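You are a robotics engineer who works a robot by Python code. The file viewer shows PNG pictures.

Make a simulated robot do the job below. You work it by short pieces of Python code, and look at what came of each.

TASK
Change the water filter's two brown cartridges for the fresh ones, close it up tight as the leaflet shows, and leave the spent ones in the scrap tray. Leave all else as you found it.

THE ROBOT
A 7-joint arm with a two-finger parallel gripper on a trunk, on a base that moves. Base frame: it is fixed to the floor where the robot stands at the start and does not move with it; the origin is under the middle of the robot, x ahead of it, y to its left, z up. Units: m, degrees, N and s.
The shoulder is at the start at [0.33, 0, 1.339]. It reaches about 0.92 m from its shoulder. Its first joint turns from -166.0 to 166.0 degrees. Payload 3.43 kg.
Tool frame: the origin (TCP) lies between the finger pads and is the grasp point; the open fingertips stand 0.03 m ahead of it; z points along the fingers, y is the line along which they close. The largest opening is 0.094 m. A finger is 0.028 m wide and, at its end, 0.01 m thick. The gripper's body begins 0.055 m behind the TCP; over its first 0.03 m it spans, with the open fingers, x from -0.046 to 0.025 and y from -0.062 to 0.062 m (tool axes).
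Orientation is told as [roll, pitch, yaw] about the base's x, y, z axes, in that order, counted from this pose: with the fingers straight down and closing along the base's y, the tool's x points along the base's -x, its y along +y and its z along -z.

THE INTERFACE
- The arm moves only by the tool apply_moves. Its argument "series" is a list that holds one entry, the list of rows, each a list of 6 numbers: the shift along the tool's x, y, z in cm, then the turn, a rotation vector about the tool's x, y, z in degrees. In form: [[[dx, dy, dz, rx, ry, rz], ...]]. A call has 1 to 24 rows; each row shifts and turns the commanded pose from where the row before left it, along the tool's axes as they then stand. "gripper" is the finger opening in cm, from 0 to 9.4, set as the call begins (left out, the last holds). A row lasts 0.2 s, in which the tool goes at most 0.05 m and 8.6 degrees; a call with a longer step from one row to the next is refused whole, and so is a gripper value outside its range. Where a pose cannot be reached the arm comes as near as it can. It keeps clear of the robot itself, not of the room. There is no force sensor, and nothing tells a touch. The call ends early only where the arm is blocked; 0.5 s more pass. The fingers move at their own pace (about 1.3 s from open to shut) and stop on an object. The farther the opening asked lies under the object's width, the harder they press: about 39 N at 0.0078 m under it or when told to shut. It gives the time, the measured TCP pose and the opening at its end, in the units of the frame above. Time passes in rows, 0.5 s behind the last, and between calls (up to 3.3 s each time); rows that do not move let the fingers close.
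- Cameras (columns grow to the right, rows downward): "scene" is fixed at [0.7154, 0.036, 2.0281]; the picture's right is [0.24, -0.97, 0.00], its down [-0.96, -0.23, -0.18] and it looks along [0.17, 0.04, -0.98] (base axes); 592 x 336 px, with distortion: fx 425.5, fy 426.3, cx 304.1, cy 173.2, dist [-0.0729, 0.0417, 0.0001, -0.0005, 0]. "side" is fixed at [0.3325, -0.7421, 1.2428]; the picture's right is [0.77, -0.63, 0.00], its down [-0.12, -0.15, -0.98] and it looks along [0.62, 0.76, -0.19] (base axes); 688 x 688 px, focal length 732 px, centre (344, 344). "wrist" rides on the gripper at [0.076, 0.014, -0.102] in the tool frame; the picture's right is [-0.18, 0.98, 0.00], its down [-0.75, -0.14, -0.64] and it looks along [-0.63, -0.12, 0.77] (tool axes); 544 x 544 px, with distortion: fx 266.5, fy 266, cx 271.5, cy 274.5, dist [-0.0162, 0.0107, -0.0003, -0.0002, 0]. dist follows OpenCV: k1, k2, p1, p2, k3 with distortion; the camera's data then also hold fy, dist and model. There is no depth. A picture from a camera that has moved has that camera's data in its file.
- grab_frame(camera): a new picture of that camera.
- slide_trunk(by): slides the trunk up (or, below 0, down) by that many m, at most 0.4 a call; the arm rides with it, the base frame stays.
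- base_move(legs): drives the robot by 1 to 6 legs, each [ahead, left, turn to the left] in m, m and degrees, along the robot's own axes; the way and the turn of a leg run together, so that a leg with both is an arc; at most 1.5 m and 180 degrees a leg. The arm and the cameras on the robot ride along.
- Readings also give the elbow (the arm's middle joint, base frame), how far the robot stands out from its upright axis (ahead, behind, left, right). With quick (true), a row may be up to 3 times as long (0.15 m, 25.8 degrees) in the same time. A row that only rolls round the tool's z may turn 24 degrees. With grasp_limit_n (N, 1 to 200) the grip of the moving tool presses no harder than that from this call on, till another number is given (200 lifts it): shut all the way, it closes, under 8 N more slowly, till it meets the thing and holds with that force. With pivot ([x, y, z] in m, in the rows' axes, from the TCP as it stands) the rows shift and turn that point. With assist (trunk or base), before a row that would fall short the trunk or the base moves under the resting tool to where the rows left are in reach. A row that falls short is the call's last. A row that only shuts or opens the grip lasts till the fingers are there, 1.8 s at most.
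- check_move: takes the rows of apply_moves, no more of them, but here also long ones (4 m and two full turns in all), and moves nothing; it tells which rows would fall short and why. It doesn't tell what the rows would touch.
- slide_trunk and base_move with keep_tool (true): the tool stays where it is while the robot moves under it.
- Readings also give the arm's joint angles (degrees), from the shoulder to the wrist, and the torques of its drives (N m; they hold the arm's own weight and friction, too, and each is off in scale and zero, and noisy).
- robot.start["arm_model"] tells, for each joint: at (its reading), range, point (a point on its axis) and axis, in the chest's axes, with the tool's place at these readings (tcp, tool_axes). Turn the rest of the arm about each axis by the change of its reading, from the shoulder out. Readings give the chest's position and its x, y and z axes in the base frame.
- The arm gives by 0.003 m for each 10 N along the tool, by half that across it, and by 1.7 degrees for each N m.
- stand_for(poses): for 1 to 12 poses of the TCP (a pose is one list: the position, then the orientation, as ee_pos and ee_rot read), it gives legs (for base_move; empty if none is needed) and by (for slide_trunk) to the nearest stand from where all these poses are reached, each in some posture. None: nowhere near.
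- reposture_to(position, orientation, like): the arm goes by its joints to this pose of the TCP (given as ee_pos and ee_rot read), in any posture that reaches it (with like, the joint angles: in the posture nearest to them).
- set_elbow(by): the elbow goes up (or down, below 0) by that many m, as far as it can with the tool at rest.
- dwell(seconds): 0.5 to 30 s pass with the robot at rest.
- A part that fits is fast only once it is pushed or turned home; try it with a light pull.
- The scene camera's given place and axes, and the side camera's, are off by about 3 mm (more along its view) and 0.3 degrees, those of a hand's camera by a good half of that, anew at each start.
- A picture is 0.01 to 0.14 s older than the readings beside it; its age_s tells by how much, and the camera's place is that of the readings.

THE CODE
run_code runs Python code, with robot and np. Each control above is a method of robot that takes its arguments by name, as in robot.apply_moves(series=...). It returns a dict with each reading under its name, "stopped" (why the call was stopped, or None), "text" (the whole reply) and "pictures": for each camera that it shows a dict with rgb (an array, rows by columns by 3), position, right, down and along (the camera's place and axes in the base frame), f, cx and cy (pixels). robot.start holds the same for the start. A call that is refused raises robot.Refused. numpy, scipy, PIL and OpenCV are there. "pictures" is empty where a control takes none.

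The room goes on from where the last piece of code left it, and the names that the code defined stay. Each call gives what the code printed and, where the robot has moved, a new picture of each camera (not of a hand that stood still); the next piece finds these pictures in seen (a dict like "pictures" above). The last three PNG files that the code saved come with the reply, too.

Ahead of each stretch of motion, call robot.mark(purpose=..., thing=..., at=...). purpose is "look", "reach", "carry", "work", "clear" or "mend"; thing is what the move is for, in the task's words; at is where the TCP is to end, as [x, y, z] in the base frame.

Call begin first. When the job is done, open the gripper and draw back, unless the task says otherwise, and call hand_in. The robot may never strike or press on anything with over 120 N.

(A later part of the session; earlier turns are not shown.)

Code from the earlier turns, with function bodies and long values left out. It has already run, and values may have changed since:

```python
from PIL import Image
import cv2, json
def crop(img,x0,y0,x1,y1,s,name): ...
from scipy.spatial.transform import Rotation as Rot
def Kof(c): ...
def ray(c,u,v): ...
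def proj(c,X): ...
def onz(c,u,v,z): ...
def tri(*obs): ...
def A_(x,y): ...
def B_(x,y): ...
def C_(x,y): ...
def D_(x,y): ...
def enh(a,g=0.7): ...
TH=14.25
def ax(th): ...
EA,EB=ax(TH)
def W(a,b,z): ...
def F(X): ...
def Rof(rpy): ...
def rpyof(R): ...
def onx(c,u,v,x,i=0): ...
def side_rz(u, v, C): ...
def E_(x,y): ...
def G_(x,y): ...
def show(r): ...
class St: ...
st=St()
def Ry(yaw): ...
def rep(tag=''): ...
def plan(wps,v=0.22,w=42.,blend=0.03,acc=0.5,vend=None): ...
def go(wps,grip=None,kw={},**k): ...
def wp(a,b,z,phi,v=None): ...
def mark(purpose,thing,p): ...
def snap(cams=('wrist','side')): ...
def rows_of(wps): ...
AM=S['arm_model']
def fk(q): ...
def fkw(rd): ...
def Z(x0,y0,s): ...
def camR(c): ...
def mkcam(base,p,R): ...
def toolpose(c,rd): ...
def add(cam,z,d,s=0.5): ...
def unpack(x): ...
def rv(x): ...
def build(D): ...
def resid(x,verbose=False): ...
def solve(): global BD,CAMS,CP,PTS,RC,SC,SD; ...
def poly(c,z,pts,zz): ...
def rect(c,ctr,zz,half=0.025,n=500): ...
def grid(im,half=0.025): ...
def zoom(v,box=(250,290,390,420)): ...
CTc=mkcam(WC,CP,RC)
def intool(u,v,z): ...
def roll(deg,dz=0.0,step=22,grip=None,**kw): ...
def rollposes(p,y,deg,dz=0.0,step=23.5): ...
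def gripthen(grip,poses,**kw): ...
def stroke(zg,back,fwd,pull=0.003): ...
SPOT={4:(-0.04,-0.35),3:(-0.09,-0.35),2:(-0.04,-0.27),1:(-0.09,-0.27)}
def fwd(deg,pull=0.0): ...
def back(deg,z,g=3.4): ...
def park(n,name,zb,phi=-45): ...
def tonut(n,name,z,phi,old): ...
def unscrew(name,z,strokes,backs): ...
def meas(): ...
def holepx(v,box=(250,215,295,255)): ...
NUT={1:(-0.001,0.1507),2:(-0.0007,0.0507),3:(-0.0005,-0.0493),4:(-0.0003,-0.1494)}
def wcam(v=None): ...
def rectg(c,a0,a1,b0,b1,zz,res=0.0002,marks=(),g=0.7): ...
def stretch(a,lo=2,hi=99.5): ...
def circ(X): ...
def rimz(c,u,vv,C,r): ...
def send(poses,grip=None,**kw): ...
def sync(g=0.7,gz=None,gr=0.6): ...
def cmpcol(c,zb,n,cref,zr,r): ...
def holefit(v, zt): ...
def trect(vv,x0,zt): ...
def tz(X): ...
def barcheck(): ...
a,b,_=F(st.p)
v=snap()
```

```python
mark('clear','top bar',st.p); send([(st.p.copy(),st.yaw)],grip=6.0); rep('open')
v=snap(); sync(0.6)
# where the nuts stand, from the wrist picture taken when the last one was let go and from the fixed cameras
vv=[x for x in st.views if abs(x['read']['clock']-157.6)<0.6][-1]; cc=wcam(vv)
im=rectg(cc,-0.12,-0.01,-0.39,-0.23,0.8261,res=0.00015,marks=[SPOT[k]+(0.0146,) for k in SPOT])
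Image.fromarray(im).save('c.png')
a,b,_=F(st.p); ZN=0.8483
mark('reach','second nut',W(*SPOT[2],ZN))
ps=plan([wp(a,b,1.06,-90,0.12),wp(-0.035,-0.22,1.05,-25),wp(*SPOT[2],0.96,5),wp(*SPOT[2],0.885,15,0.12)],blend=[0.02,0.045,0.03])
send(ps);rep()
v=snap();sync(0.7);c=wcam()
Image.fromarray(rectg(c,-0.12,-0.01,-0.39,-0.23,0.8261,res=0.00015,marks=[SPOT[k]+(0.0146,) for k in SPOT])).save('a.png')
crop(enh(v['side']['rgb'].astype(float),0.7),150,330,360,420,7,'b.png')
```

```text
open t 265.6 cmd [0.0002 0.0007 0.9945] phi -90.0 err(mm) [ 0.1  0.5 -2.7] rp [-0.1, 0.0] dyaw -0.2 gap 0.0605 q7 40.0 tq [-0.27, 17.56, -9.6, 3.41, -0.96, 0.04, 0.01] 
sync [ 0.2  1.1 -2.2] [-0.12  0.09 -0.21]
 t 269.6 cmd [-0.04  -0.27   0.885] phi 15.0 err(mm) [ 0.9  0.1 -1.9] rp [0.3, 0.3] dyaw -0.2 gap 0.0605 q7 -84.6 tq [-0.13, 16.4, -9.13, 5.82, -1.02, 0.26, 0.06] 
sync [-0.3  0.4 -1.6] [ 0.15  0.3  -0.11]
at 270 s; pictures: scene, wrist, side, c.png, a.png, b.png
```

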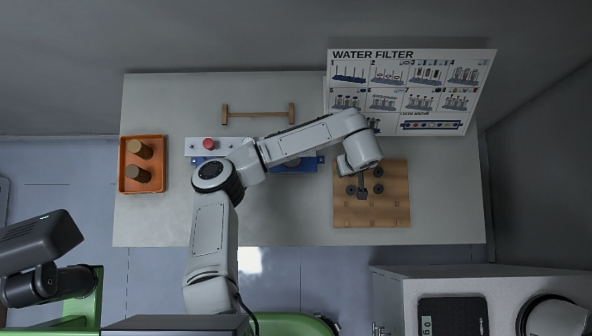

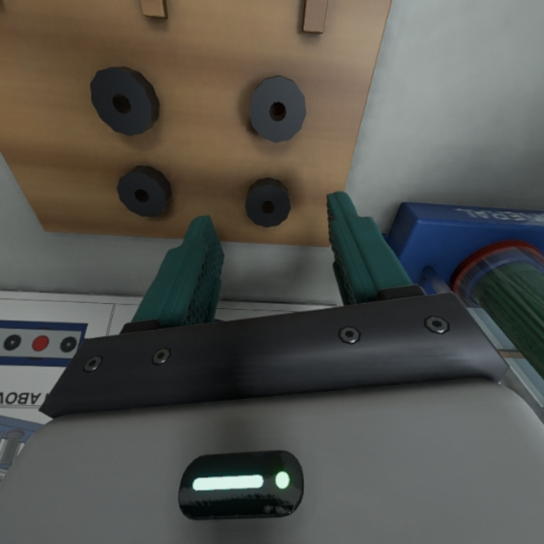

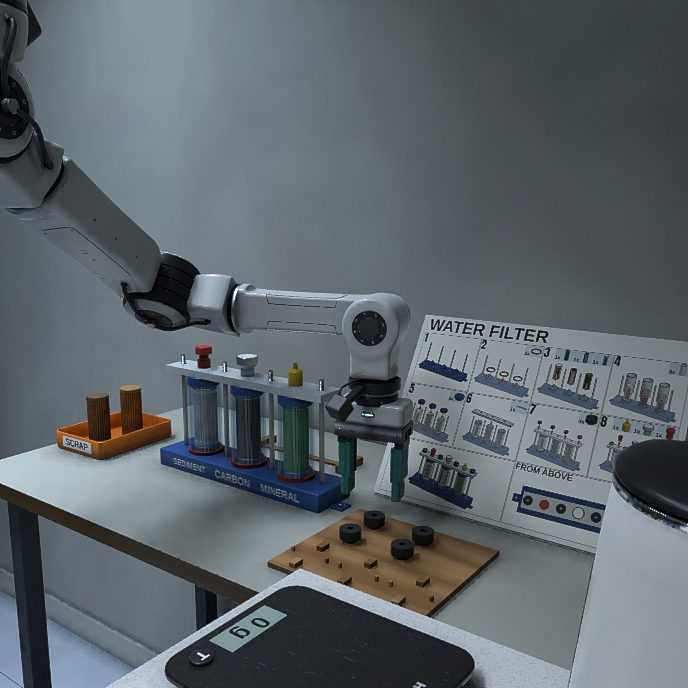

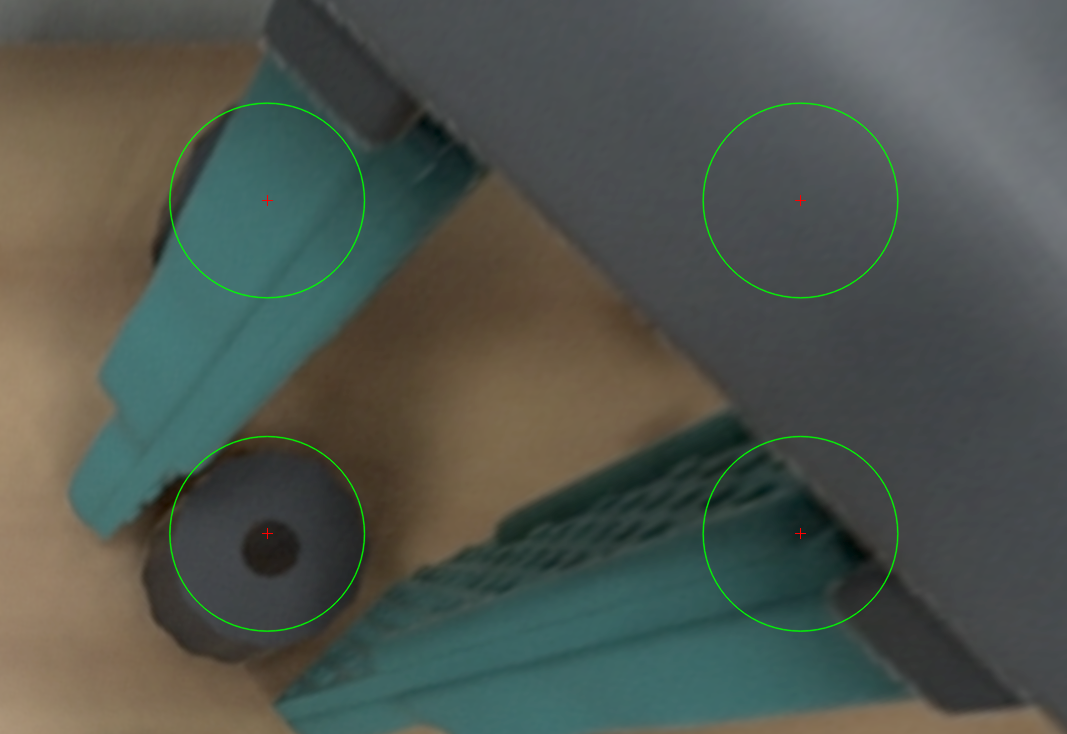

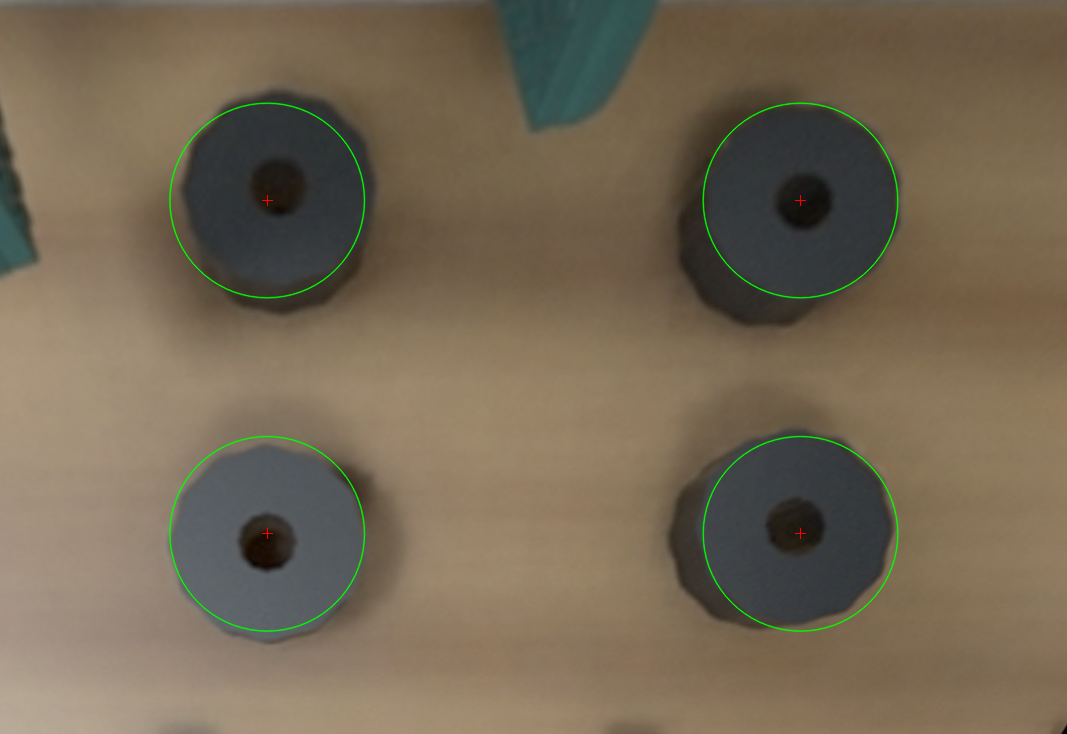

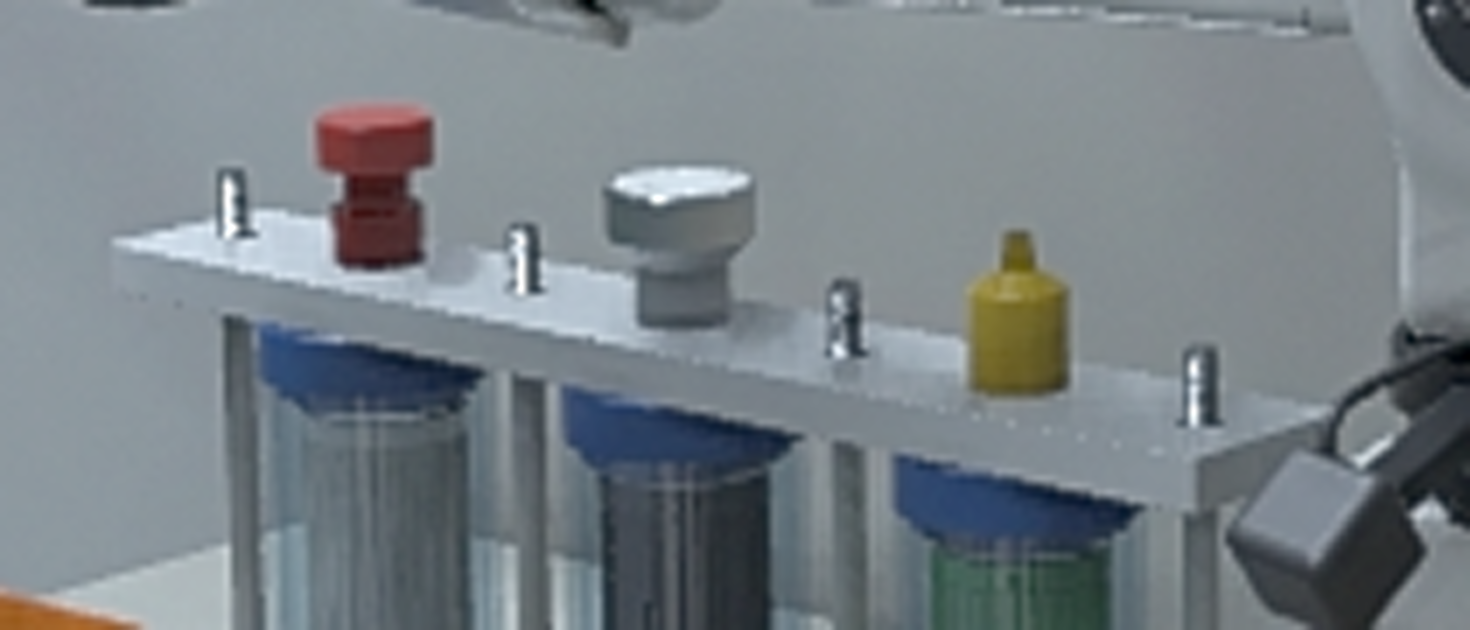

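```python
print(F(st.last['elbow']),st.last['joint angles'])
def joints(rd):
    q=rd['joint angles'];C=np.array(rd['chest axes']).T;out=[]
    for k in range(7):
        p=np.array(AM['point'][k]);ax_=np.array(AM['axis'][k])
        for i in range(k-1,-1,-1):
            a=np.array(AM['axis'][i]);a=a/np.linalg.norm(a);Q=Rot.from_rotvec(a*np.radians(q[i]-AM['at'][i])).as_matrix();cc=np.array(AM['point'][i]);p=cc+Q@(p-cc);ax_=Q@ax_
        out.append(np.array(rd['chest position'])+C@p)
    return out
print([F(p) for p in joints(st.last)])
sc_=seen['scene'];sd_=seen['side']
print('forearm underside',F(tri((SC,300,137),(SD,300,316))[0]),tri((SC,300,137),(SD,300,316))[1])
for x in st.views:
    if abs(x['read']['clock']-120.9)<0.3: print([F(p) for p in joints(x['read'])]); crop(x['side']['rgb'],100,220,450,560,3,'b.png')
crop(enh(seen['side']['rgb'].astype(float)),100,220,450,560,3,'a.png')
```

```text
[-0.122   0.0494  1.117 ] [-16.5, 52.8, 88.5, 86.4, -52.9, -89.4, -84.6]
[array([-0.4167,  0.0005,  1.4401]), array([-0.4168,  0.0005,  1.3401]), array([-0.3317,  0.0259,  1.2728]), array([-0.1223,  0.0491,  1.1166]), array([-0.0578, -0.0388,  1.092 ]), array([-0.0406, -0.2711,  1.0883]), array([-0.041 , -0.2707,  1.0183])]
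forearm underside [-0.0105 -0.1248  1.0843] [0.0048, 0.0048]
[array([-0.4154,  0.0011,  1.4354]), array([-0.4155,  0.0011,  1.3354]), array([-0.3196,  0.0238,  1.2835]), array([-0.0913,  0.04  ,  1.1554]), array([-0.0333, -0.0454,  1.1126]), array([-0.0389, -0.2714,  1.0565]), array([-0.0392, -0.2712,  0.9865])]
at 270 s; pictures: b.png, a.png
```

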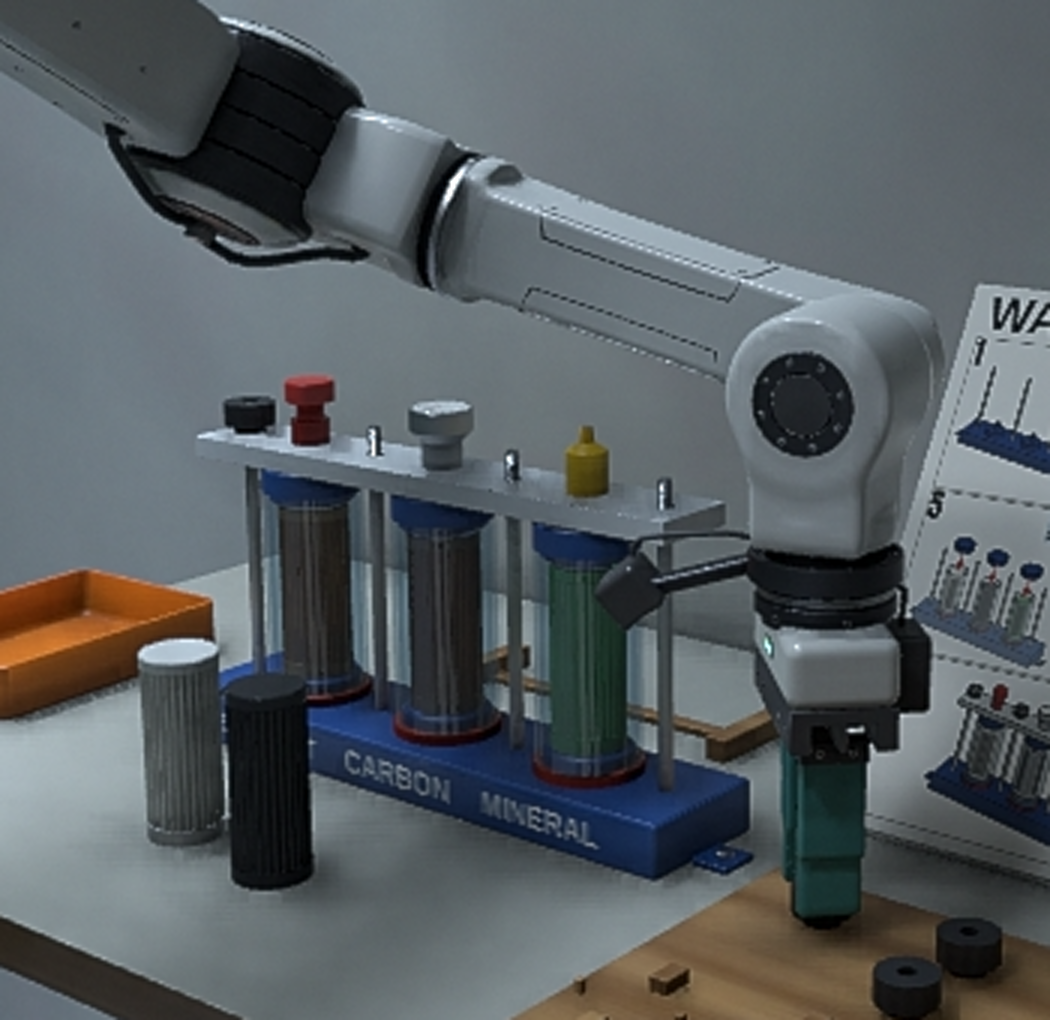

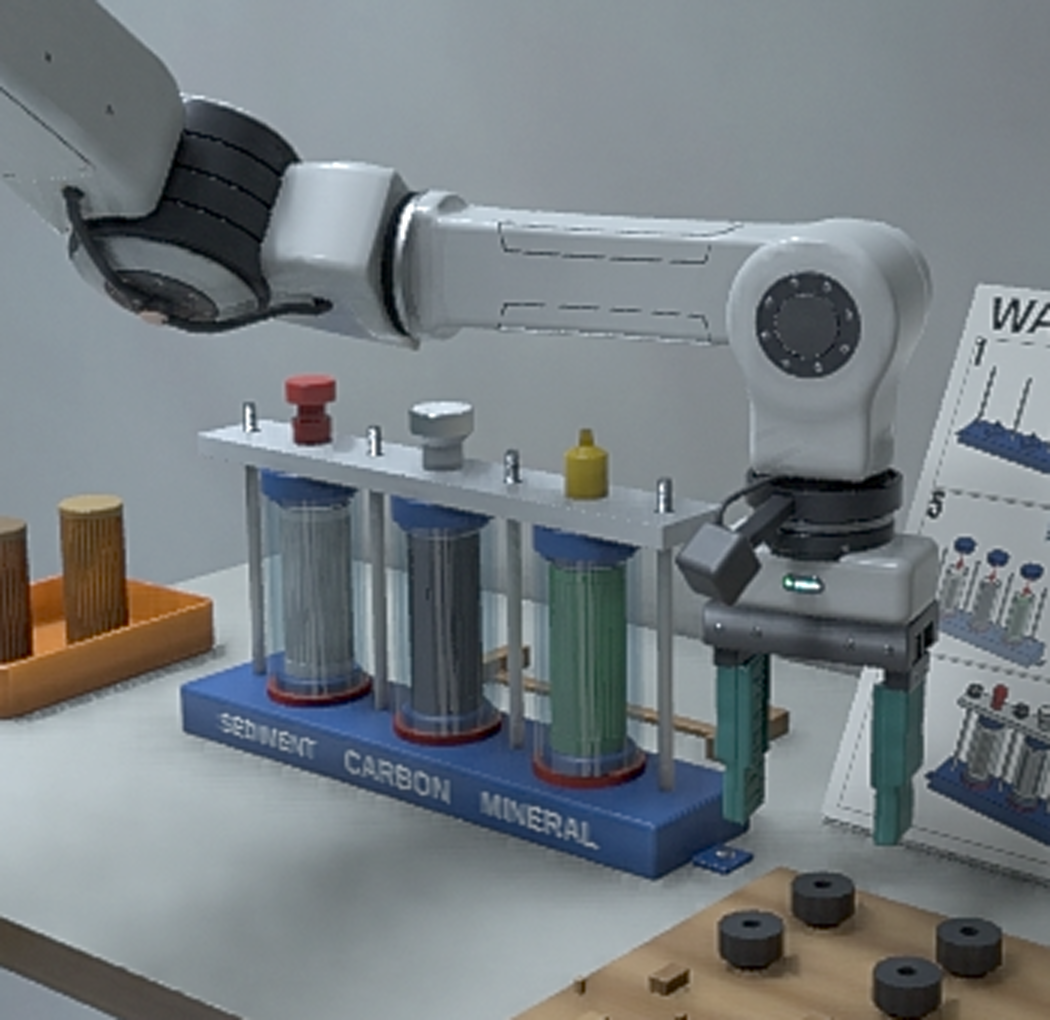

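```python
NP={2:(-0.038,-0.2717),1:(-0.0914,-0.2701),4:(-0.0402,-0.3506),3:(-0.0891,-0.3493)}
mark('reach','second nut',W(*NP[2],ZN))
o=robot.set_elbow(by=0.07); st.last=o; rep('elbow'); print(F(o['elbow']))
sync(0.7)
go([wp(*NP[2],0.865,15,0.06),wp(*NP[2],ZN,15,0.05)],grip=3.8,blend=0.005); print(F(st.last['elbow']))
v=snap();sync(0.7);zoom(v,(230,290,450,540))
```

```text
elbow t 270.7 cmd [-0.0402 -0.2697  0.8839] phi 14.9 err(mm) [ 0.8 -0.3 -0.5] rp [0.3, 0.2] dyaw -0.2 gap 0.0605 q7 -92.7 tq [-0.93, 18.77, -9.88, 3.6, -1.08, 0.11, 0.09] 
[-0.077   0.042   1.1885]
sync [-0.1 -0.1 -0.2] [ 0.07  0.05 -0.13]
4 rows t 271.9 cmd [-0.038  -0.2717  0.8483] phi 15.0 err(mm) [-0.6 -0.6 -0.9] rp [0.1, -0.2] dyaw -0.1 gap 0.0385 q7 -90.7 tq [-0.68, 18.58, -9.49, 3.91, -0.93, 0.19, 0.01] 
[-0.0853  0.0331  1.1671]
sync [-0.9  0.  -0.8] [ 0.27 -0.17 -0.08]
at 272 s; pictures: scene, wrist, side, a.png, b.png
```

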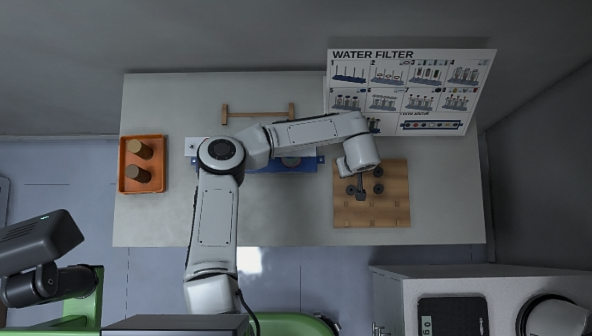

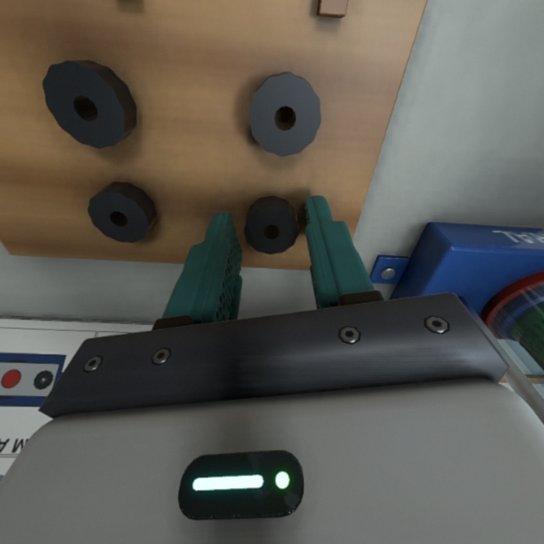

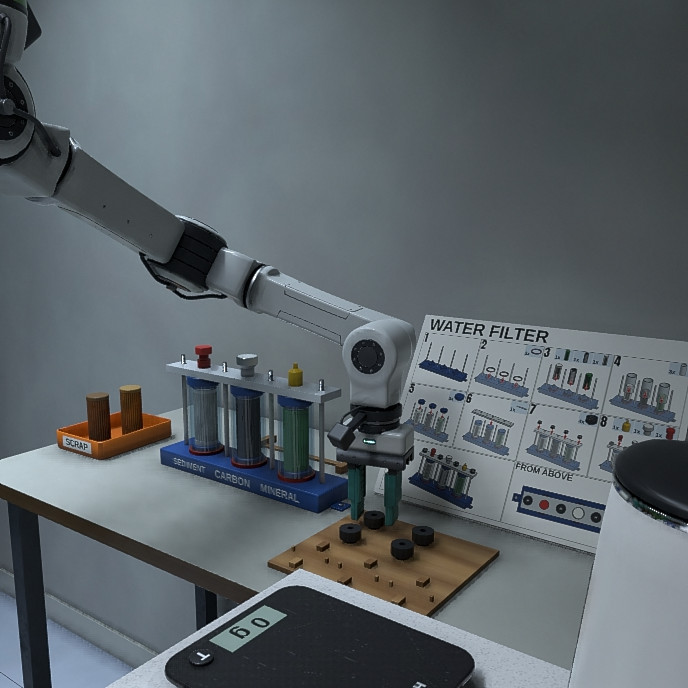

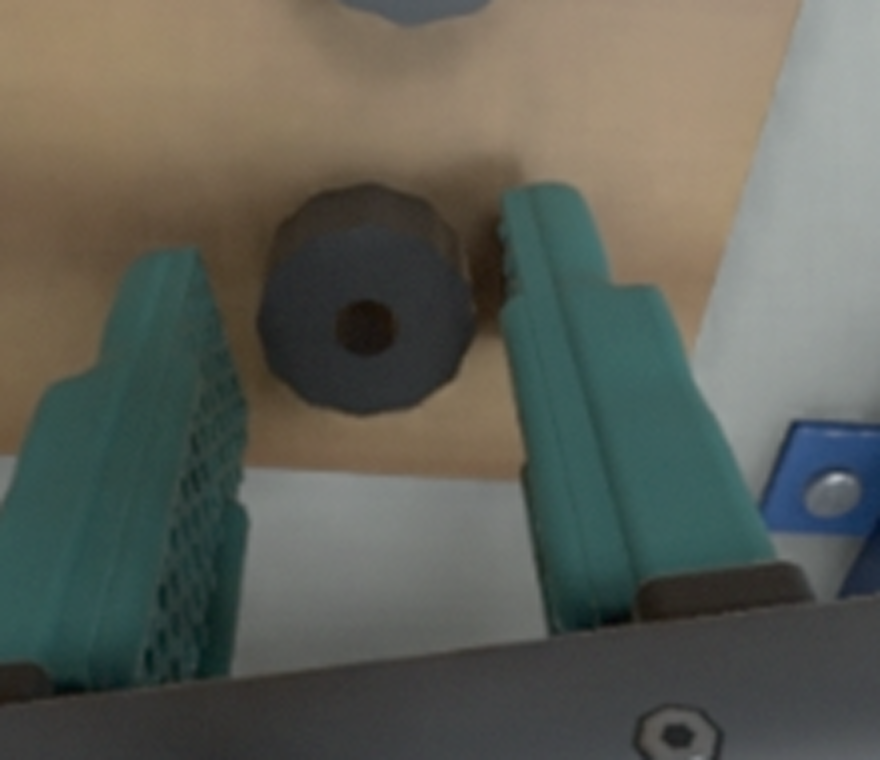

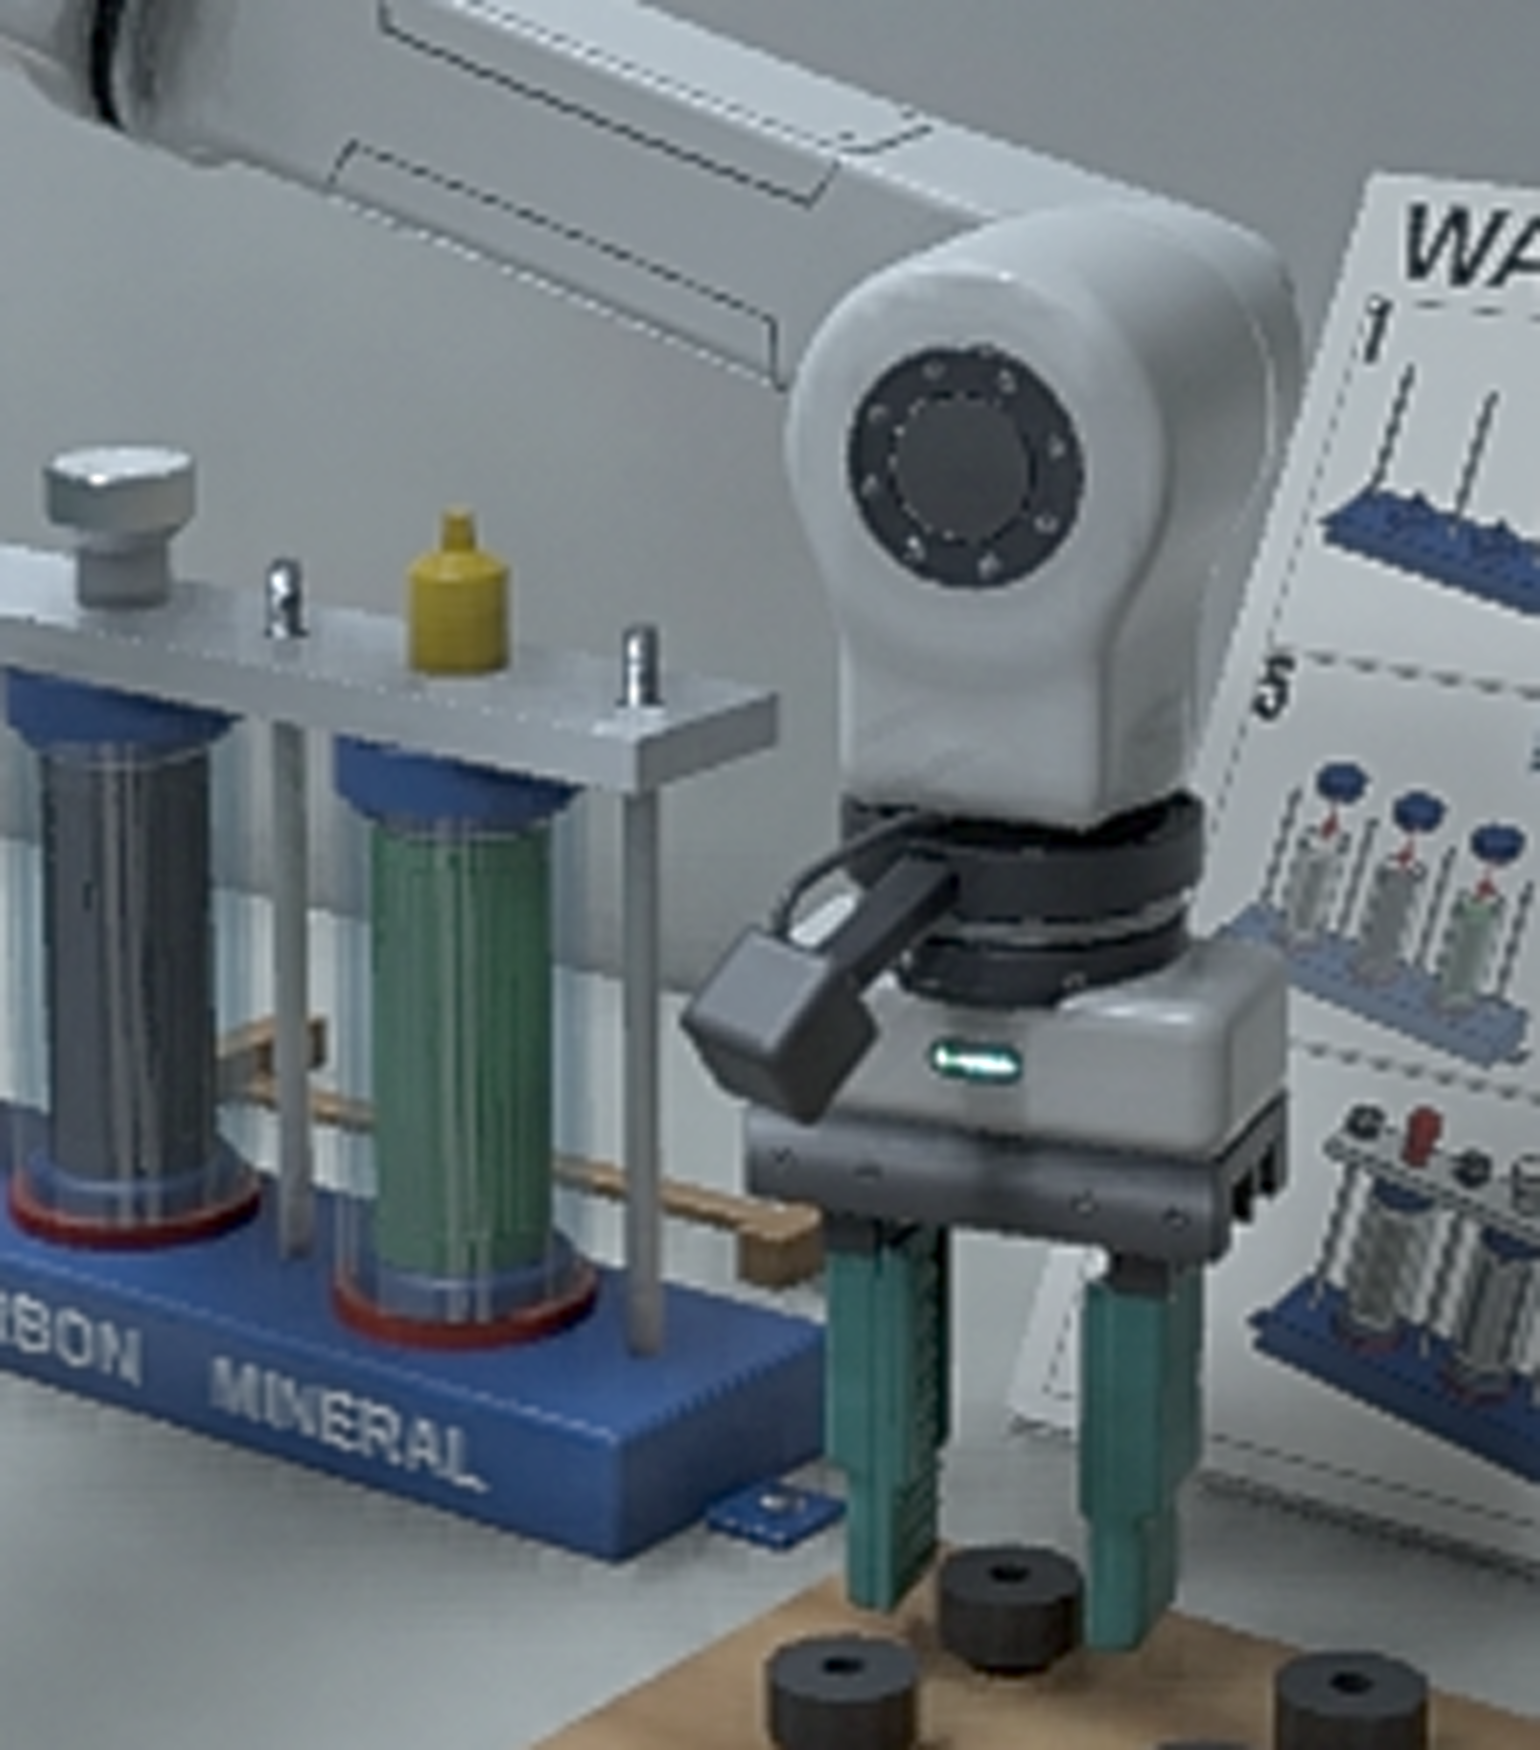

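```python
def nutfit(v,zt,c0=(0.0,0.0)):
    im=cv2.GaussianBlur(v['wrist']['rgb'].astype(np.float32),(0,0),0.5); c0=np.array(c0,float)
    best=None
    T=np.radians(np.arange(0,360,10))
    for dx in np.arange(-0.004,0.0041,0.0002):
        for dy in np.arange(-0.0016,0.0017,0.0002):
            vals=[]
            for r in (0.0038,0.0048):
                uv=proj(CTc,np.c_[c0[0]+dx+r*np.cos(T),c0[1]+dy+r*np.sin(T),np.full(36,zt)]).astype(np.float32)
                vals.append(cv2.remap(im,uv[None,:,0],uv[None,:,1],cv2.INTER_LINEAR)[0])
            s=np.sqrt(np.abs(vals[1]-vals[0]).sum(1)).mean()
            if best is None or s>best[0]: best=(s,c0+[dx,dy])
    return best[1]
def pickcarry(n,name,phi,zhover):
    zg=wcam()['tp'][2]; zt=zg-0.8261
    send([(st.p.copy(),st.yaw)],grip=0);rep('closed')
    v=snap(); off=nutfit(v,zt); print('nut in tool',off,zt)
    a,b,_=F(st.p); ph=st.yaw-TH
    d=Ry(TH+phi)@np.r_[off,0]; tgt=np.array(NUT[n])-np.array([d@EA,d@EB])
    zh=0.9928+0.0188+zt+zhover
    mark('carry',name,W(*tgt,0.9928+zt+0.004))
    go([wp(a,b,0.94,ph+0.08*(phi-ph)),wp(-0.04,-0.25,1.07,ph+0.4*(phi-ph)),wp(*tgt,1.07,phi),wp(*tgt,zh,phi,0.06)],blend=[0.04,0.05,0.02])
    print(F(st.last['elbow']),st.last['joint angles'])
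    return off,zt
off,zt=pickcarry(2,'second nut',105,0.004)
v=snap();sync(0.7);zoom(v,(165,300,285,400))
c=wcam();X=c['tp']+c['tR']@np.r_[off,zt+0.0188];print('nut foot',F(X),'rod',NUT[2],nutfit(v,zt))
crop(enh(v['wrist']['rgb'].astype(float),0.7),130,0,400,300,4,'a.png')
```

```text
closed t 272.7 cmd [-0.0386 -0.2717  0.8478] phi 14.9 err(mm) [ 0.9 -1.3  0.5] rp [0.1, -0.2] dyaw 0.0 gap 0.0271 q7 -90.7 tq [-0.48, 18.41, -9.16, 3.78, -0.98, 0.16, 0.04] 
nut in tool [ 0.0004 -0.0004] 0.0214302416510197
16 rows t 276.4 cmd [-0.0012  0.051   1.037 ] phi 105.0 err(mm) [0.2 0.  1.5] rp [0.0, 0.2] dyaw -0.2 gap 0.0271 q7 -149.2 tq [-0.83, 16.87, -10.03, 2.95, -0.92, 0.25, 0.09] 
[-0.2193  0.3036  1.2483] [-62.3, 75.8, 93.3, 106.5, -75.7, -90.8, -149.2]
sync [-0.2  0.3  1.4] [-0.13 -0.07 -0.14]
nut foot [-0.0009  0.0509  0.9982] rod (-0.0007, 0.0507) [ 0.0004 -0.0002]
at 276 s; pictures: scene, wrist, side, b.png, a.png
```

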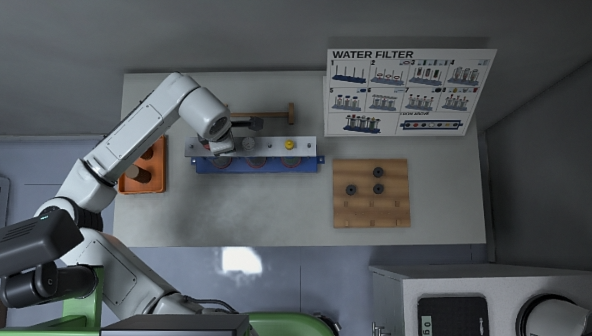

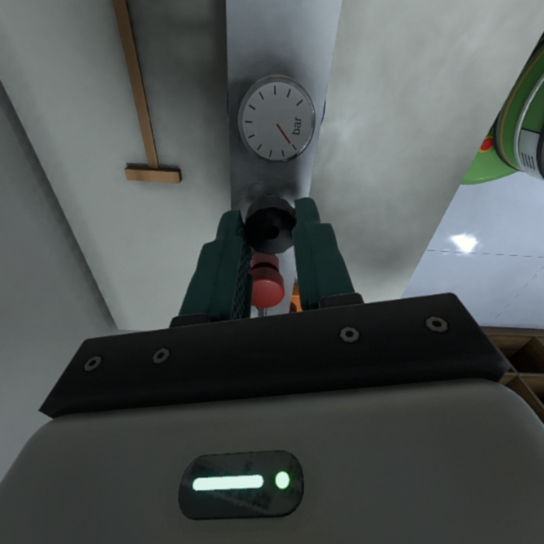

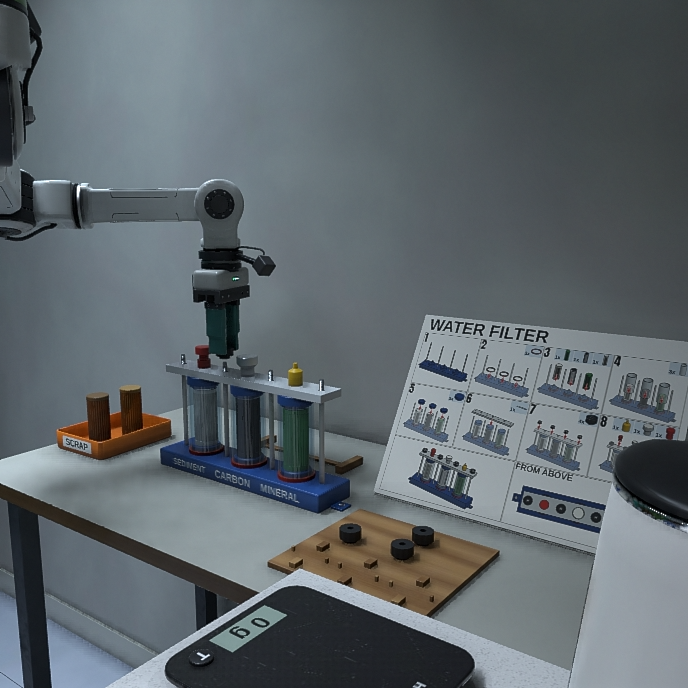

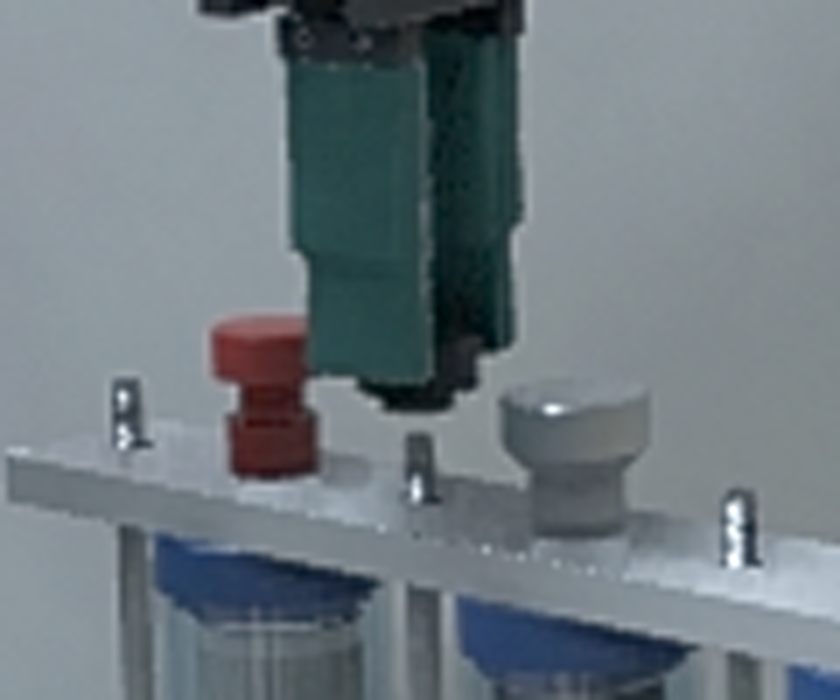

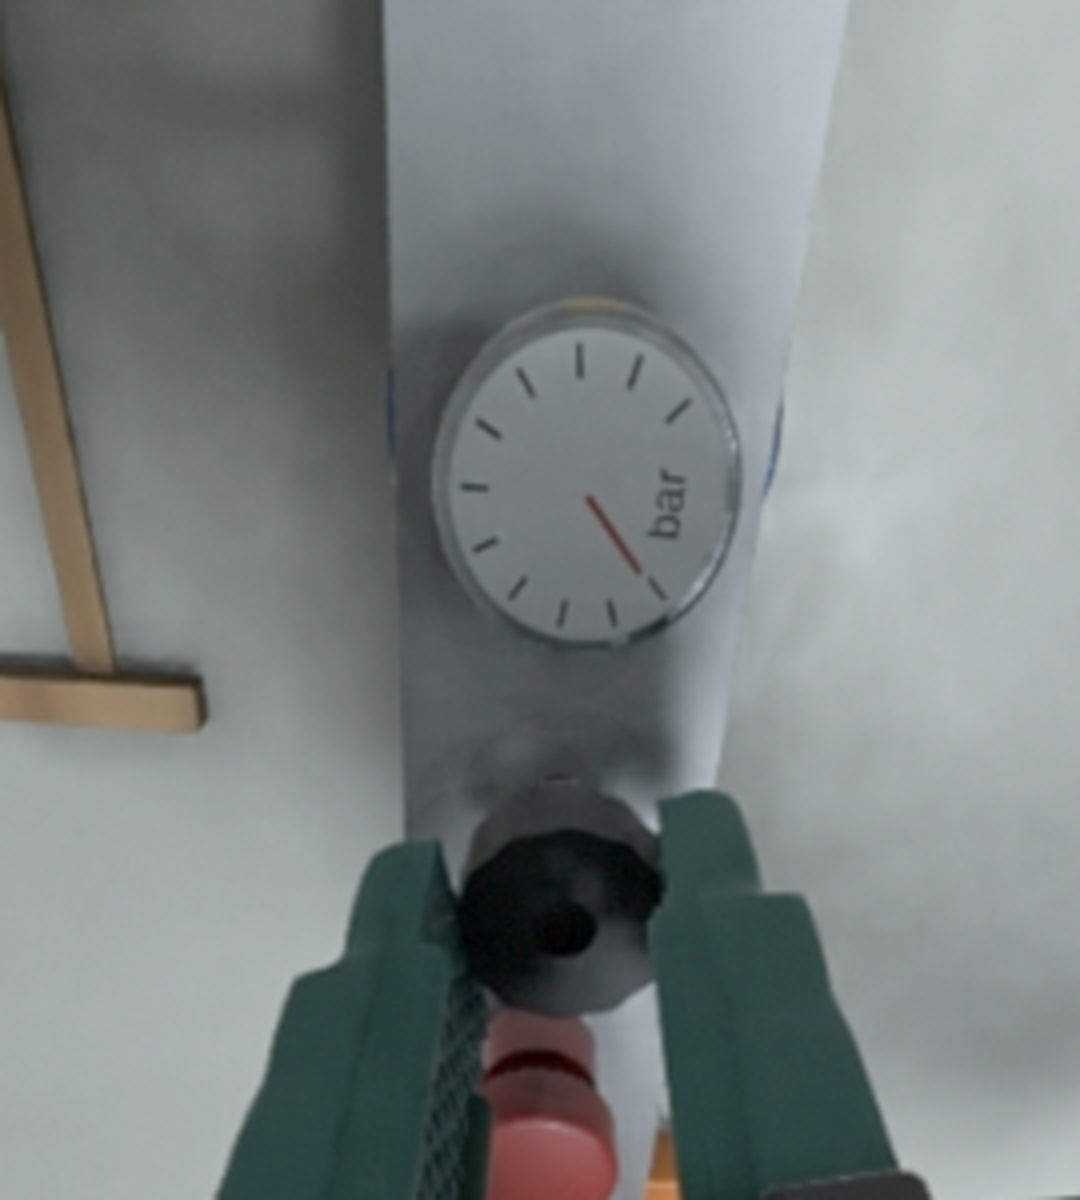

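```python
def thread_on(name,zt,press=0.002):
    a,b,_=F(st.p); ph=st.yaw-TH; zrod=0.9928+0.0188+zt
    mark('work',name,W(a,b,0.9928+zt))
    go([wp(a,b,zrod-0.0045,ph,0.02)])
    e=st.last['ee_pos'][2]-st.p[2]
    if e<0.0022:
        go([wp(a,b,0.9928+zt+0.004-press,ph,0.025)]); return True
    return False
ok=thread_on('second nut',zt);print(ok)
v=snap();zoom(v,(165,300,285,400))
```

```text
3 rows t 277.2 cmd [-0.0014  0.0512  1.0285] phi 104.9 err(mm) [-0.1 -1.   2.7] rp [-0.1, 0.2] dyaw -0.1 gap 0.0271 q7 -149.0 tq [0.34, 15.45, -8.41, 2.92, -0.83, 0.33, -0.01] 
False
at 277 s; pictures: scene, wrist, side, a.png, b.png
```

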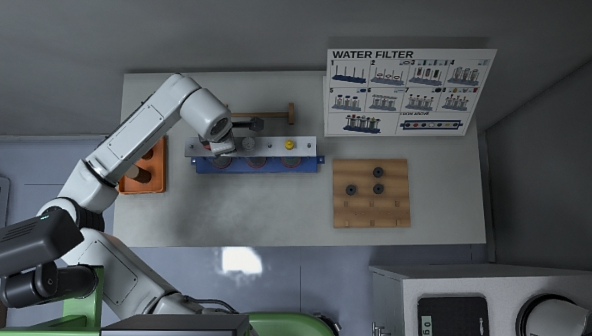

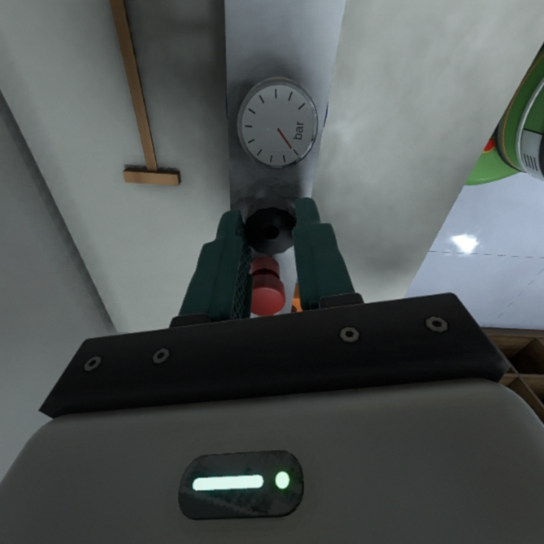

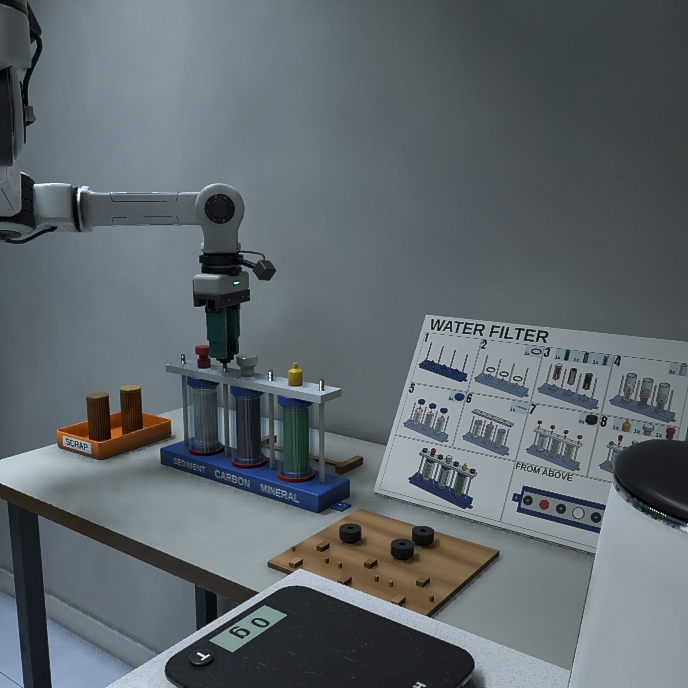

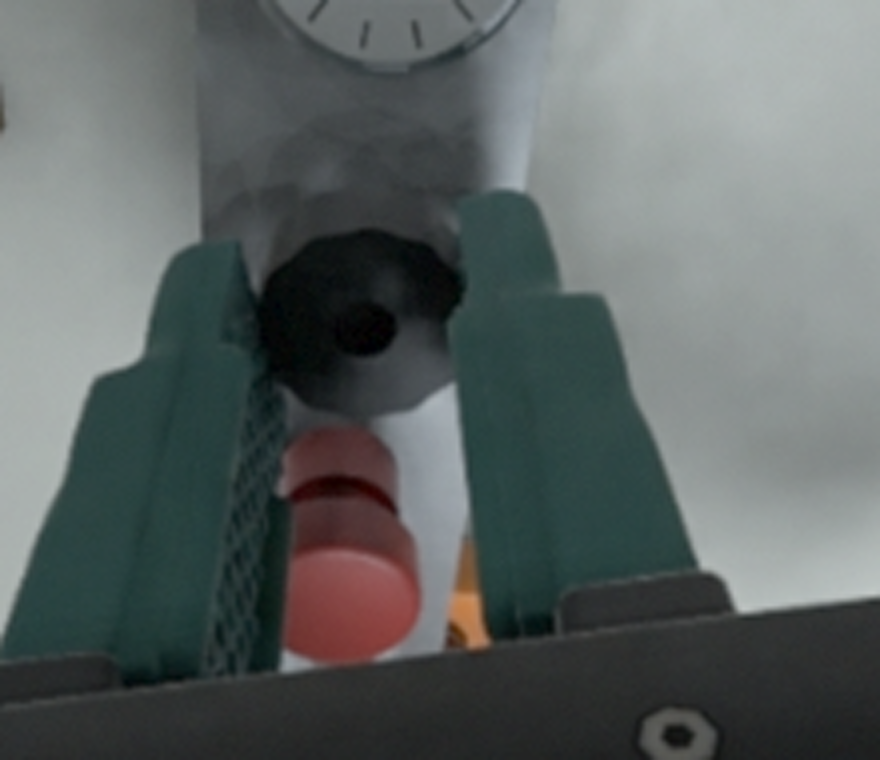

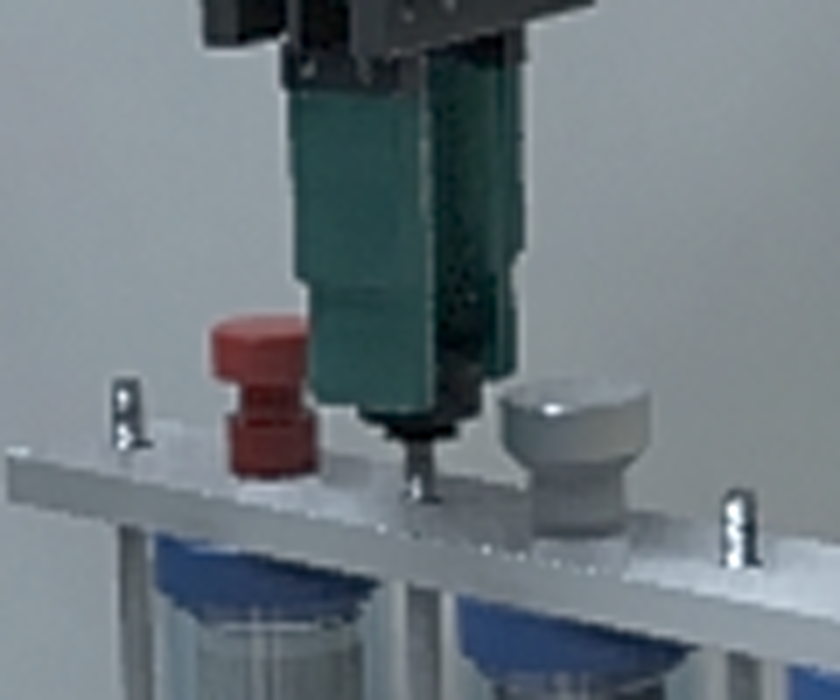

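```python
v=snap(('wrist','side','scene'))
crop(enh(v['wrist']['rgb'].astype(float),0.7),150,130,420,380,4,'a.png')
crop(enh(v['side']['rgb'].astype(float),0.7),165,300,285,400,7,'b.png')
from PIL import Image
Image.fromarray(v['wrist']['rgb']).resize((1088,1088),Image.LANCZOS).save('c.png')
c=wcam(v); print(F(c['tp']), c['tR'])
```

```text
[-0.0015  0.0506  1.0313] [[ 0.4868 -0.8735  0.0025]
 [-0.8735 -0.4868 -0.0011]
 [ 0.0022 -0.0017 -1.    ]]
at 277 s; pictures: a.png, b.png, c.png
```

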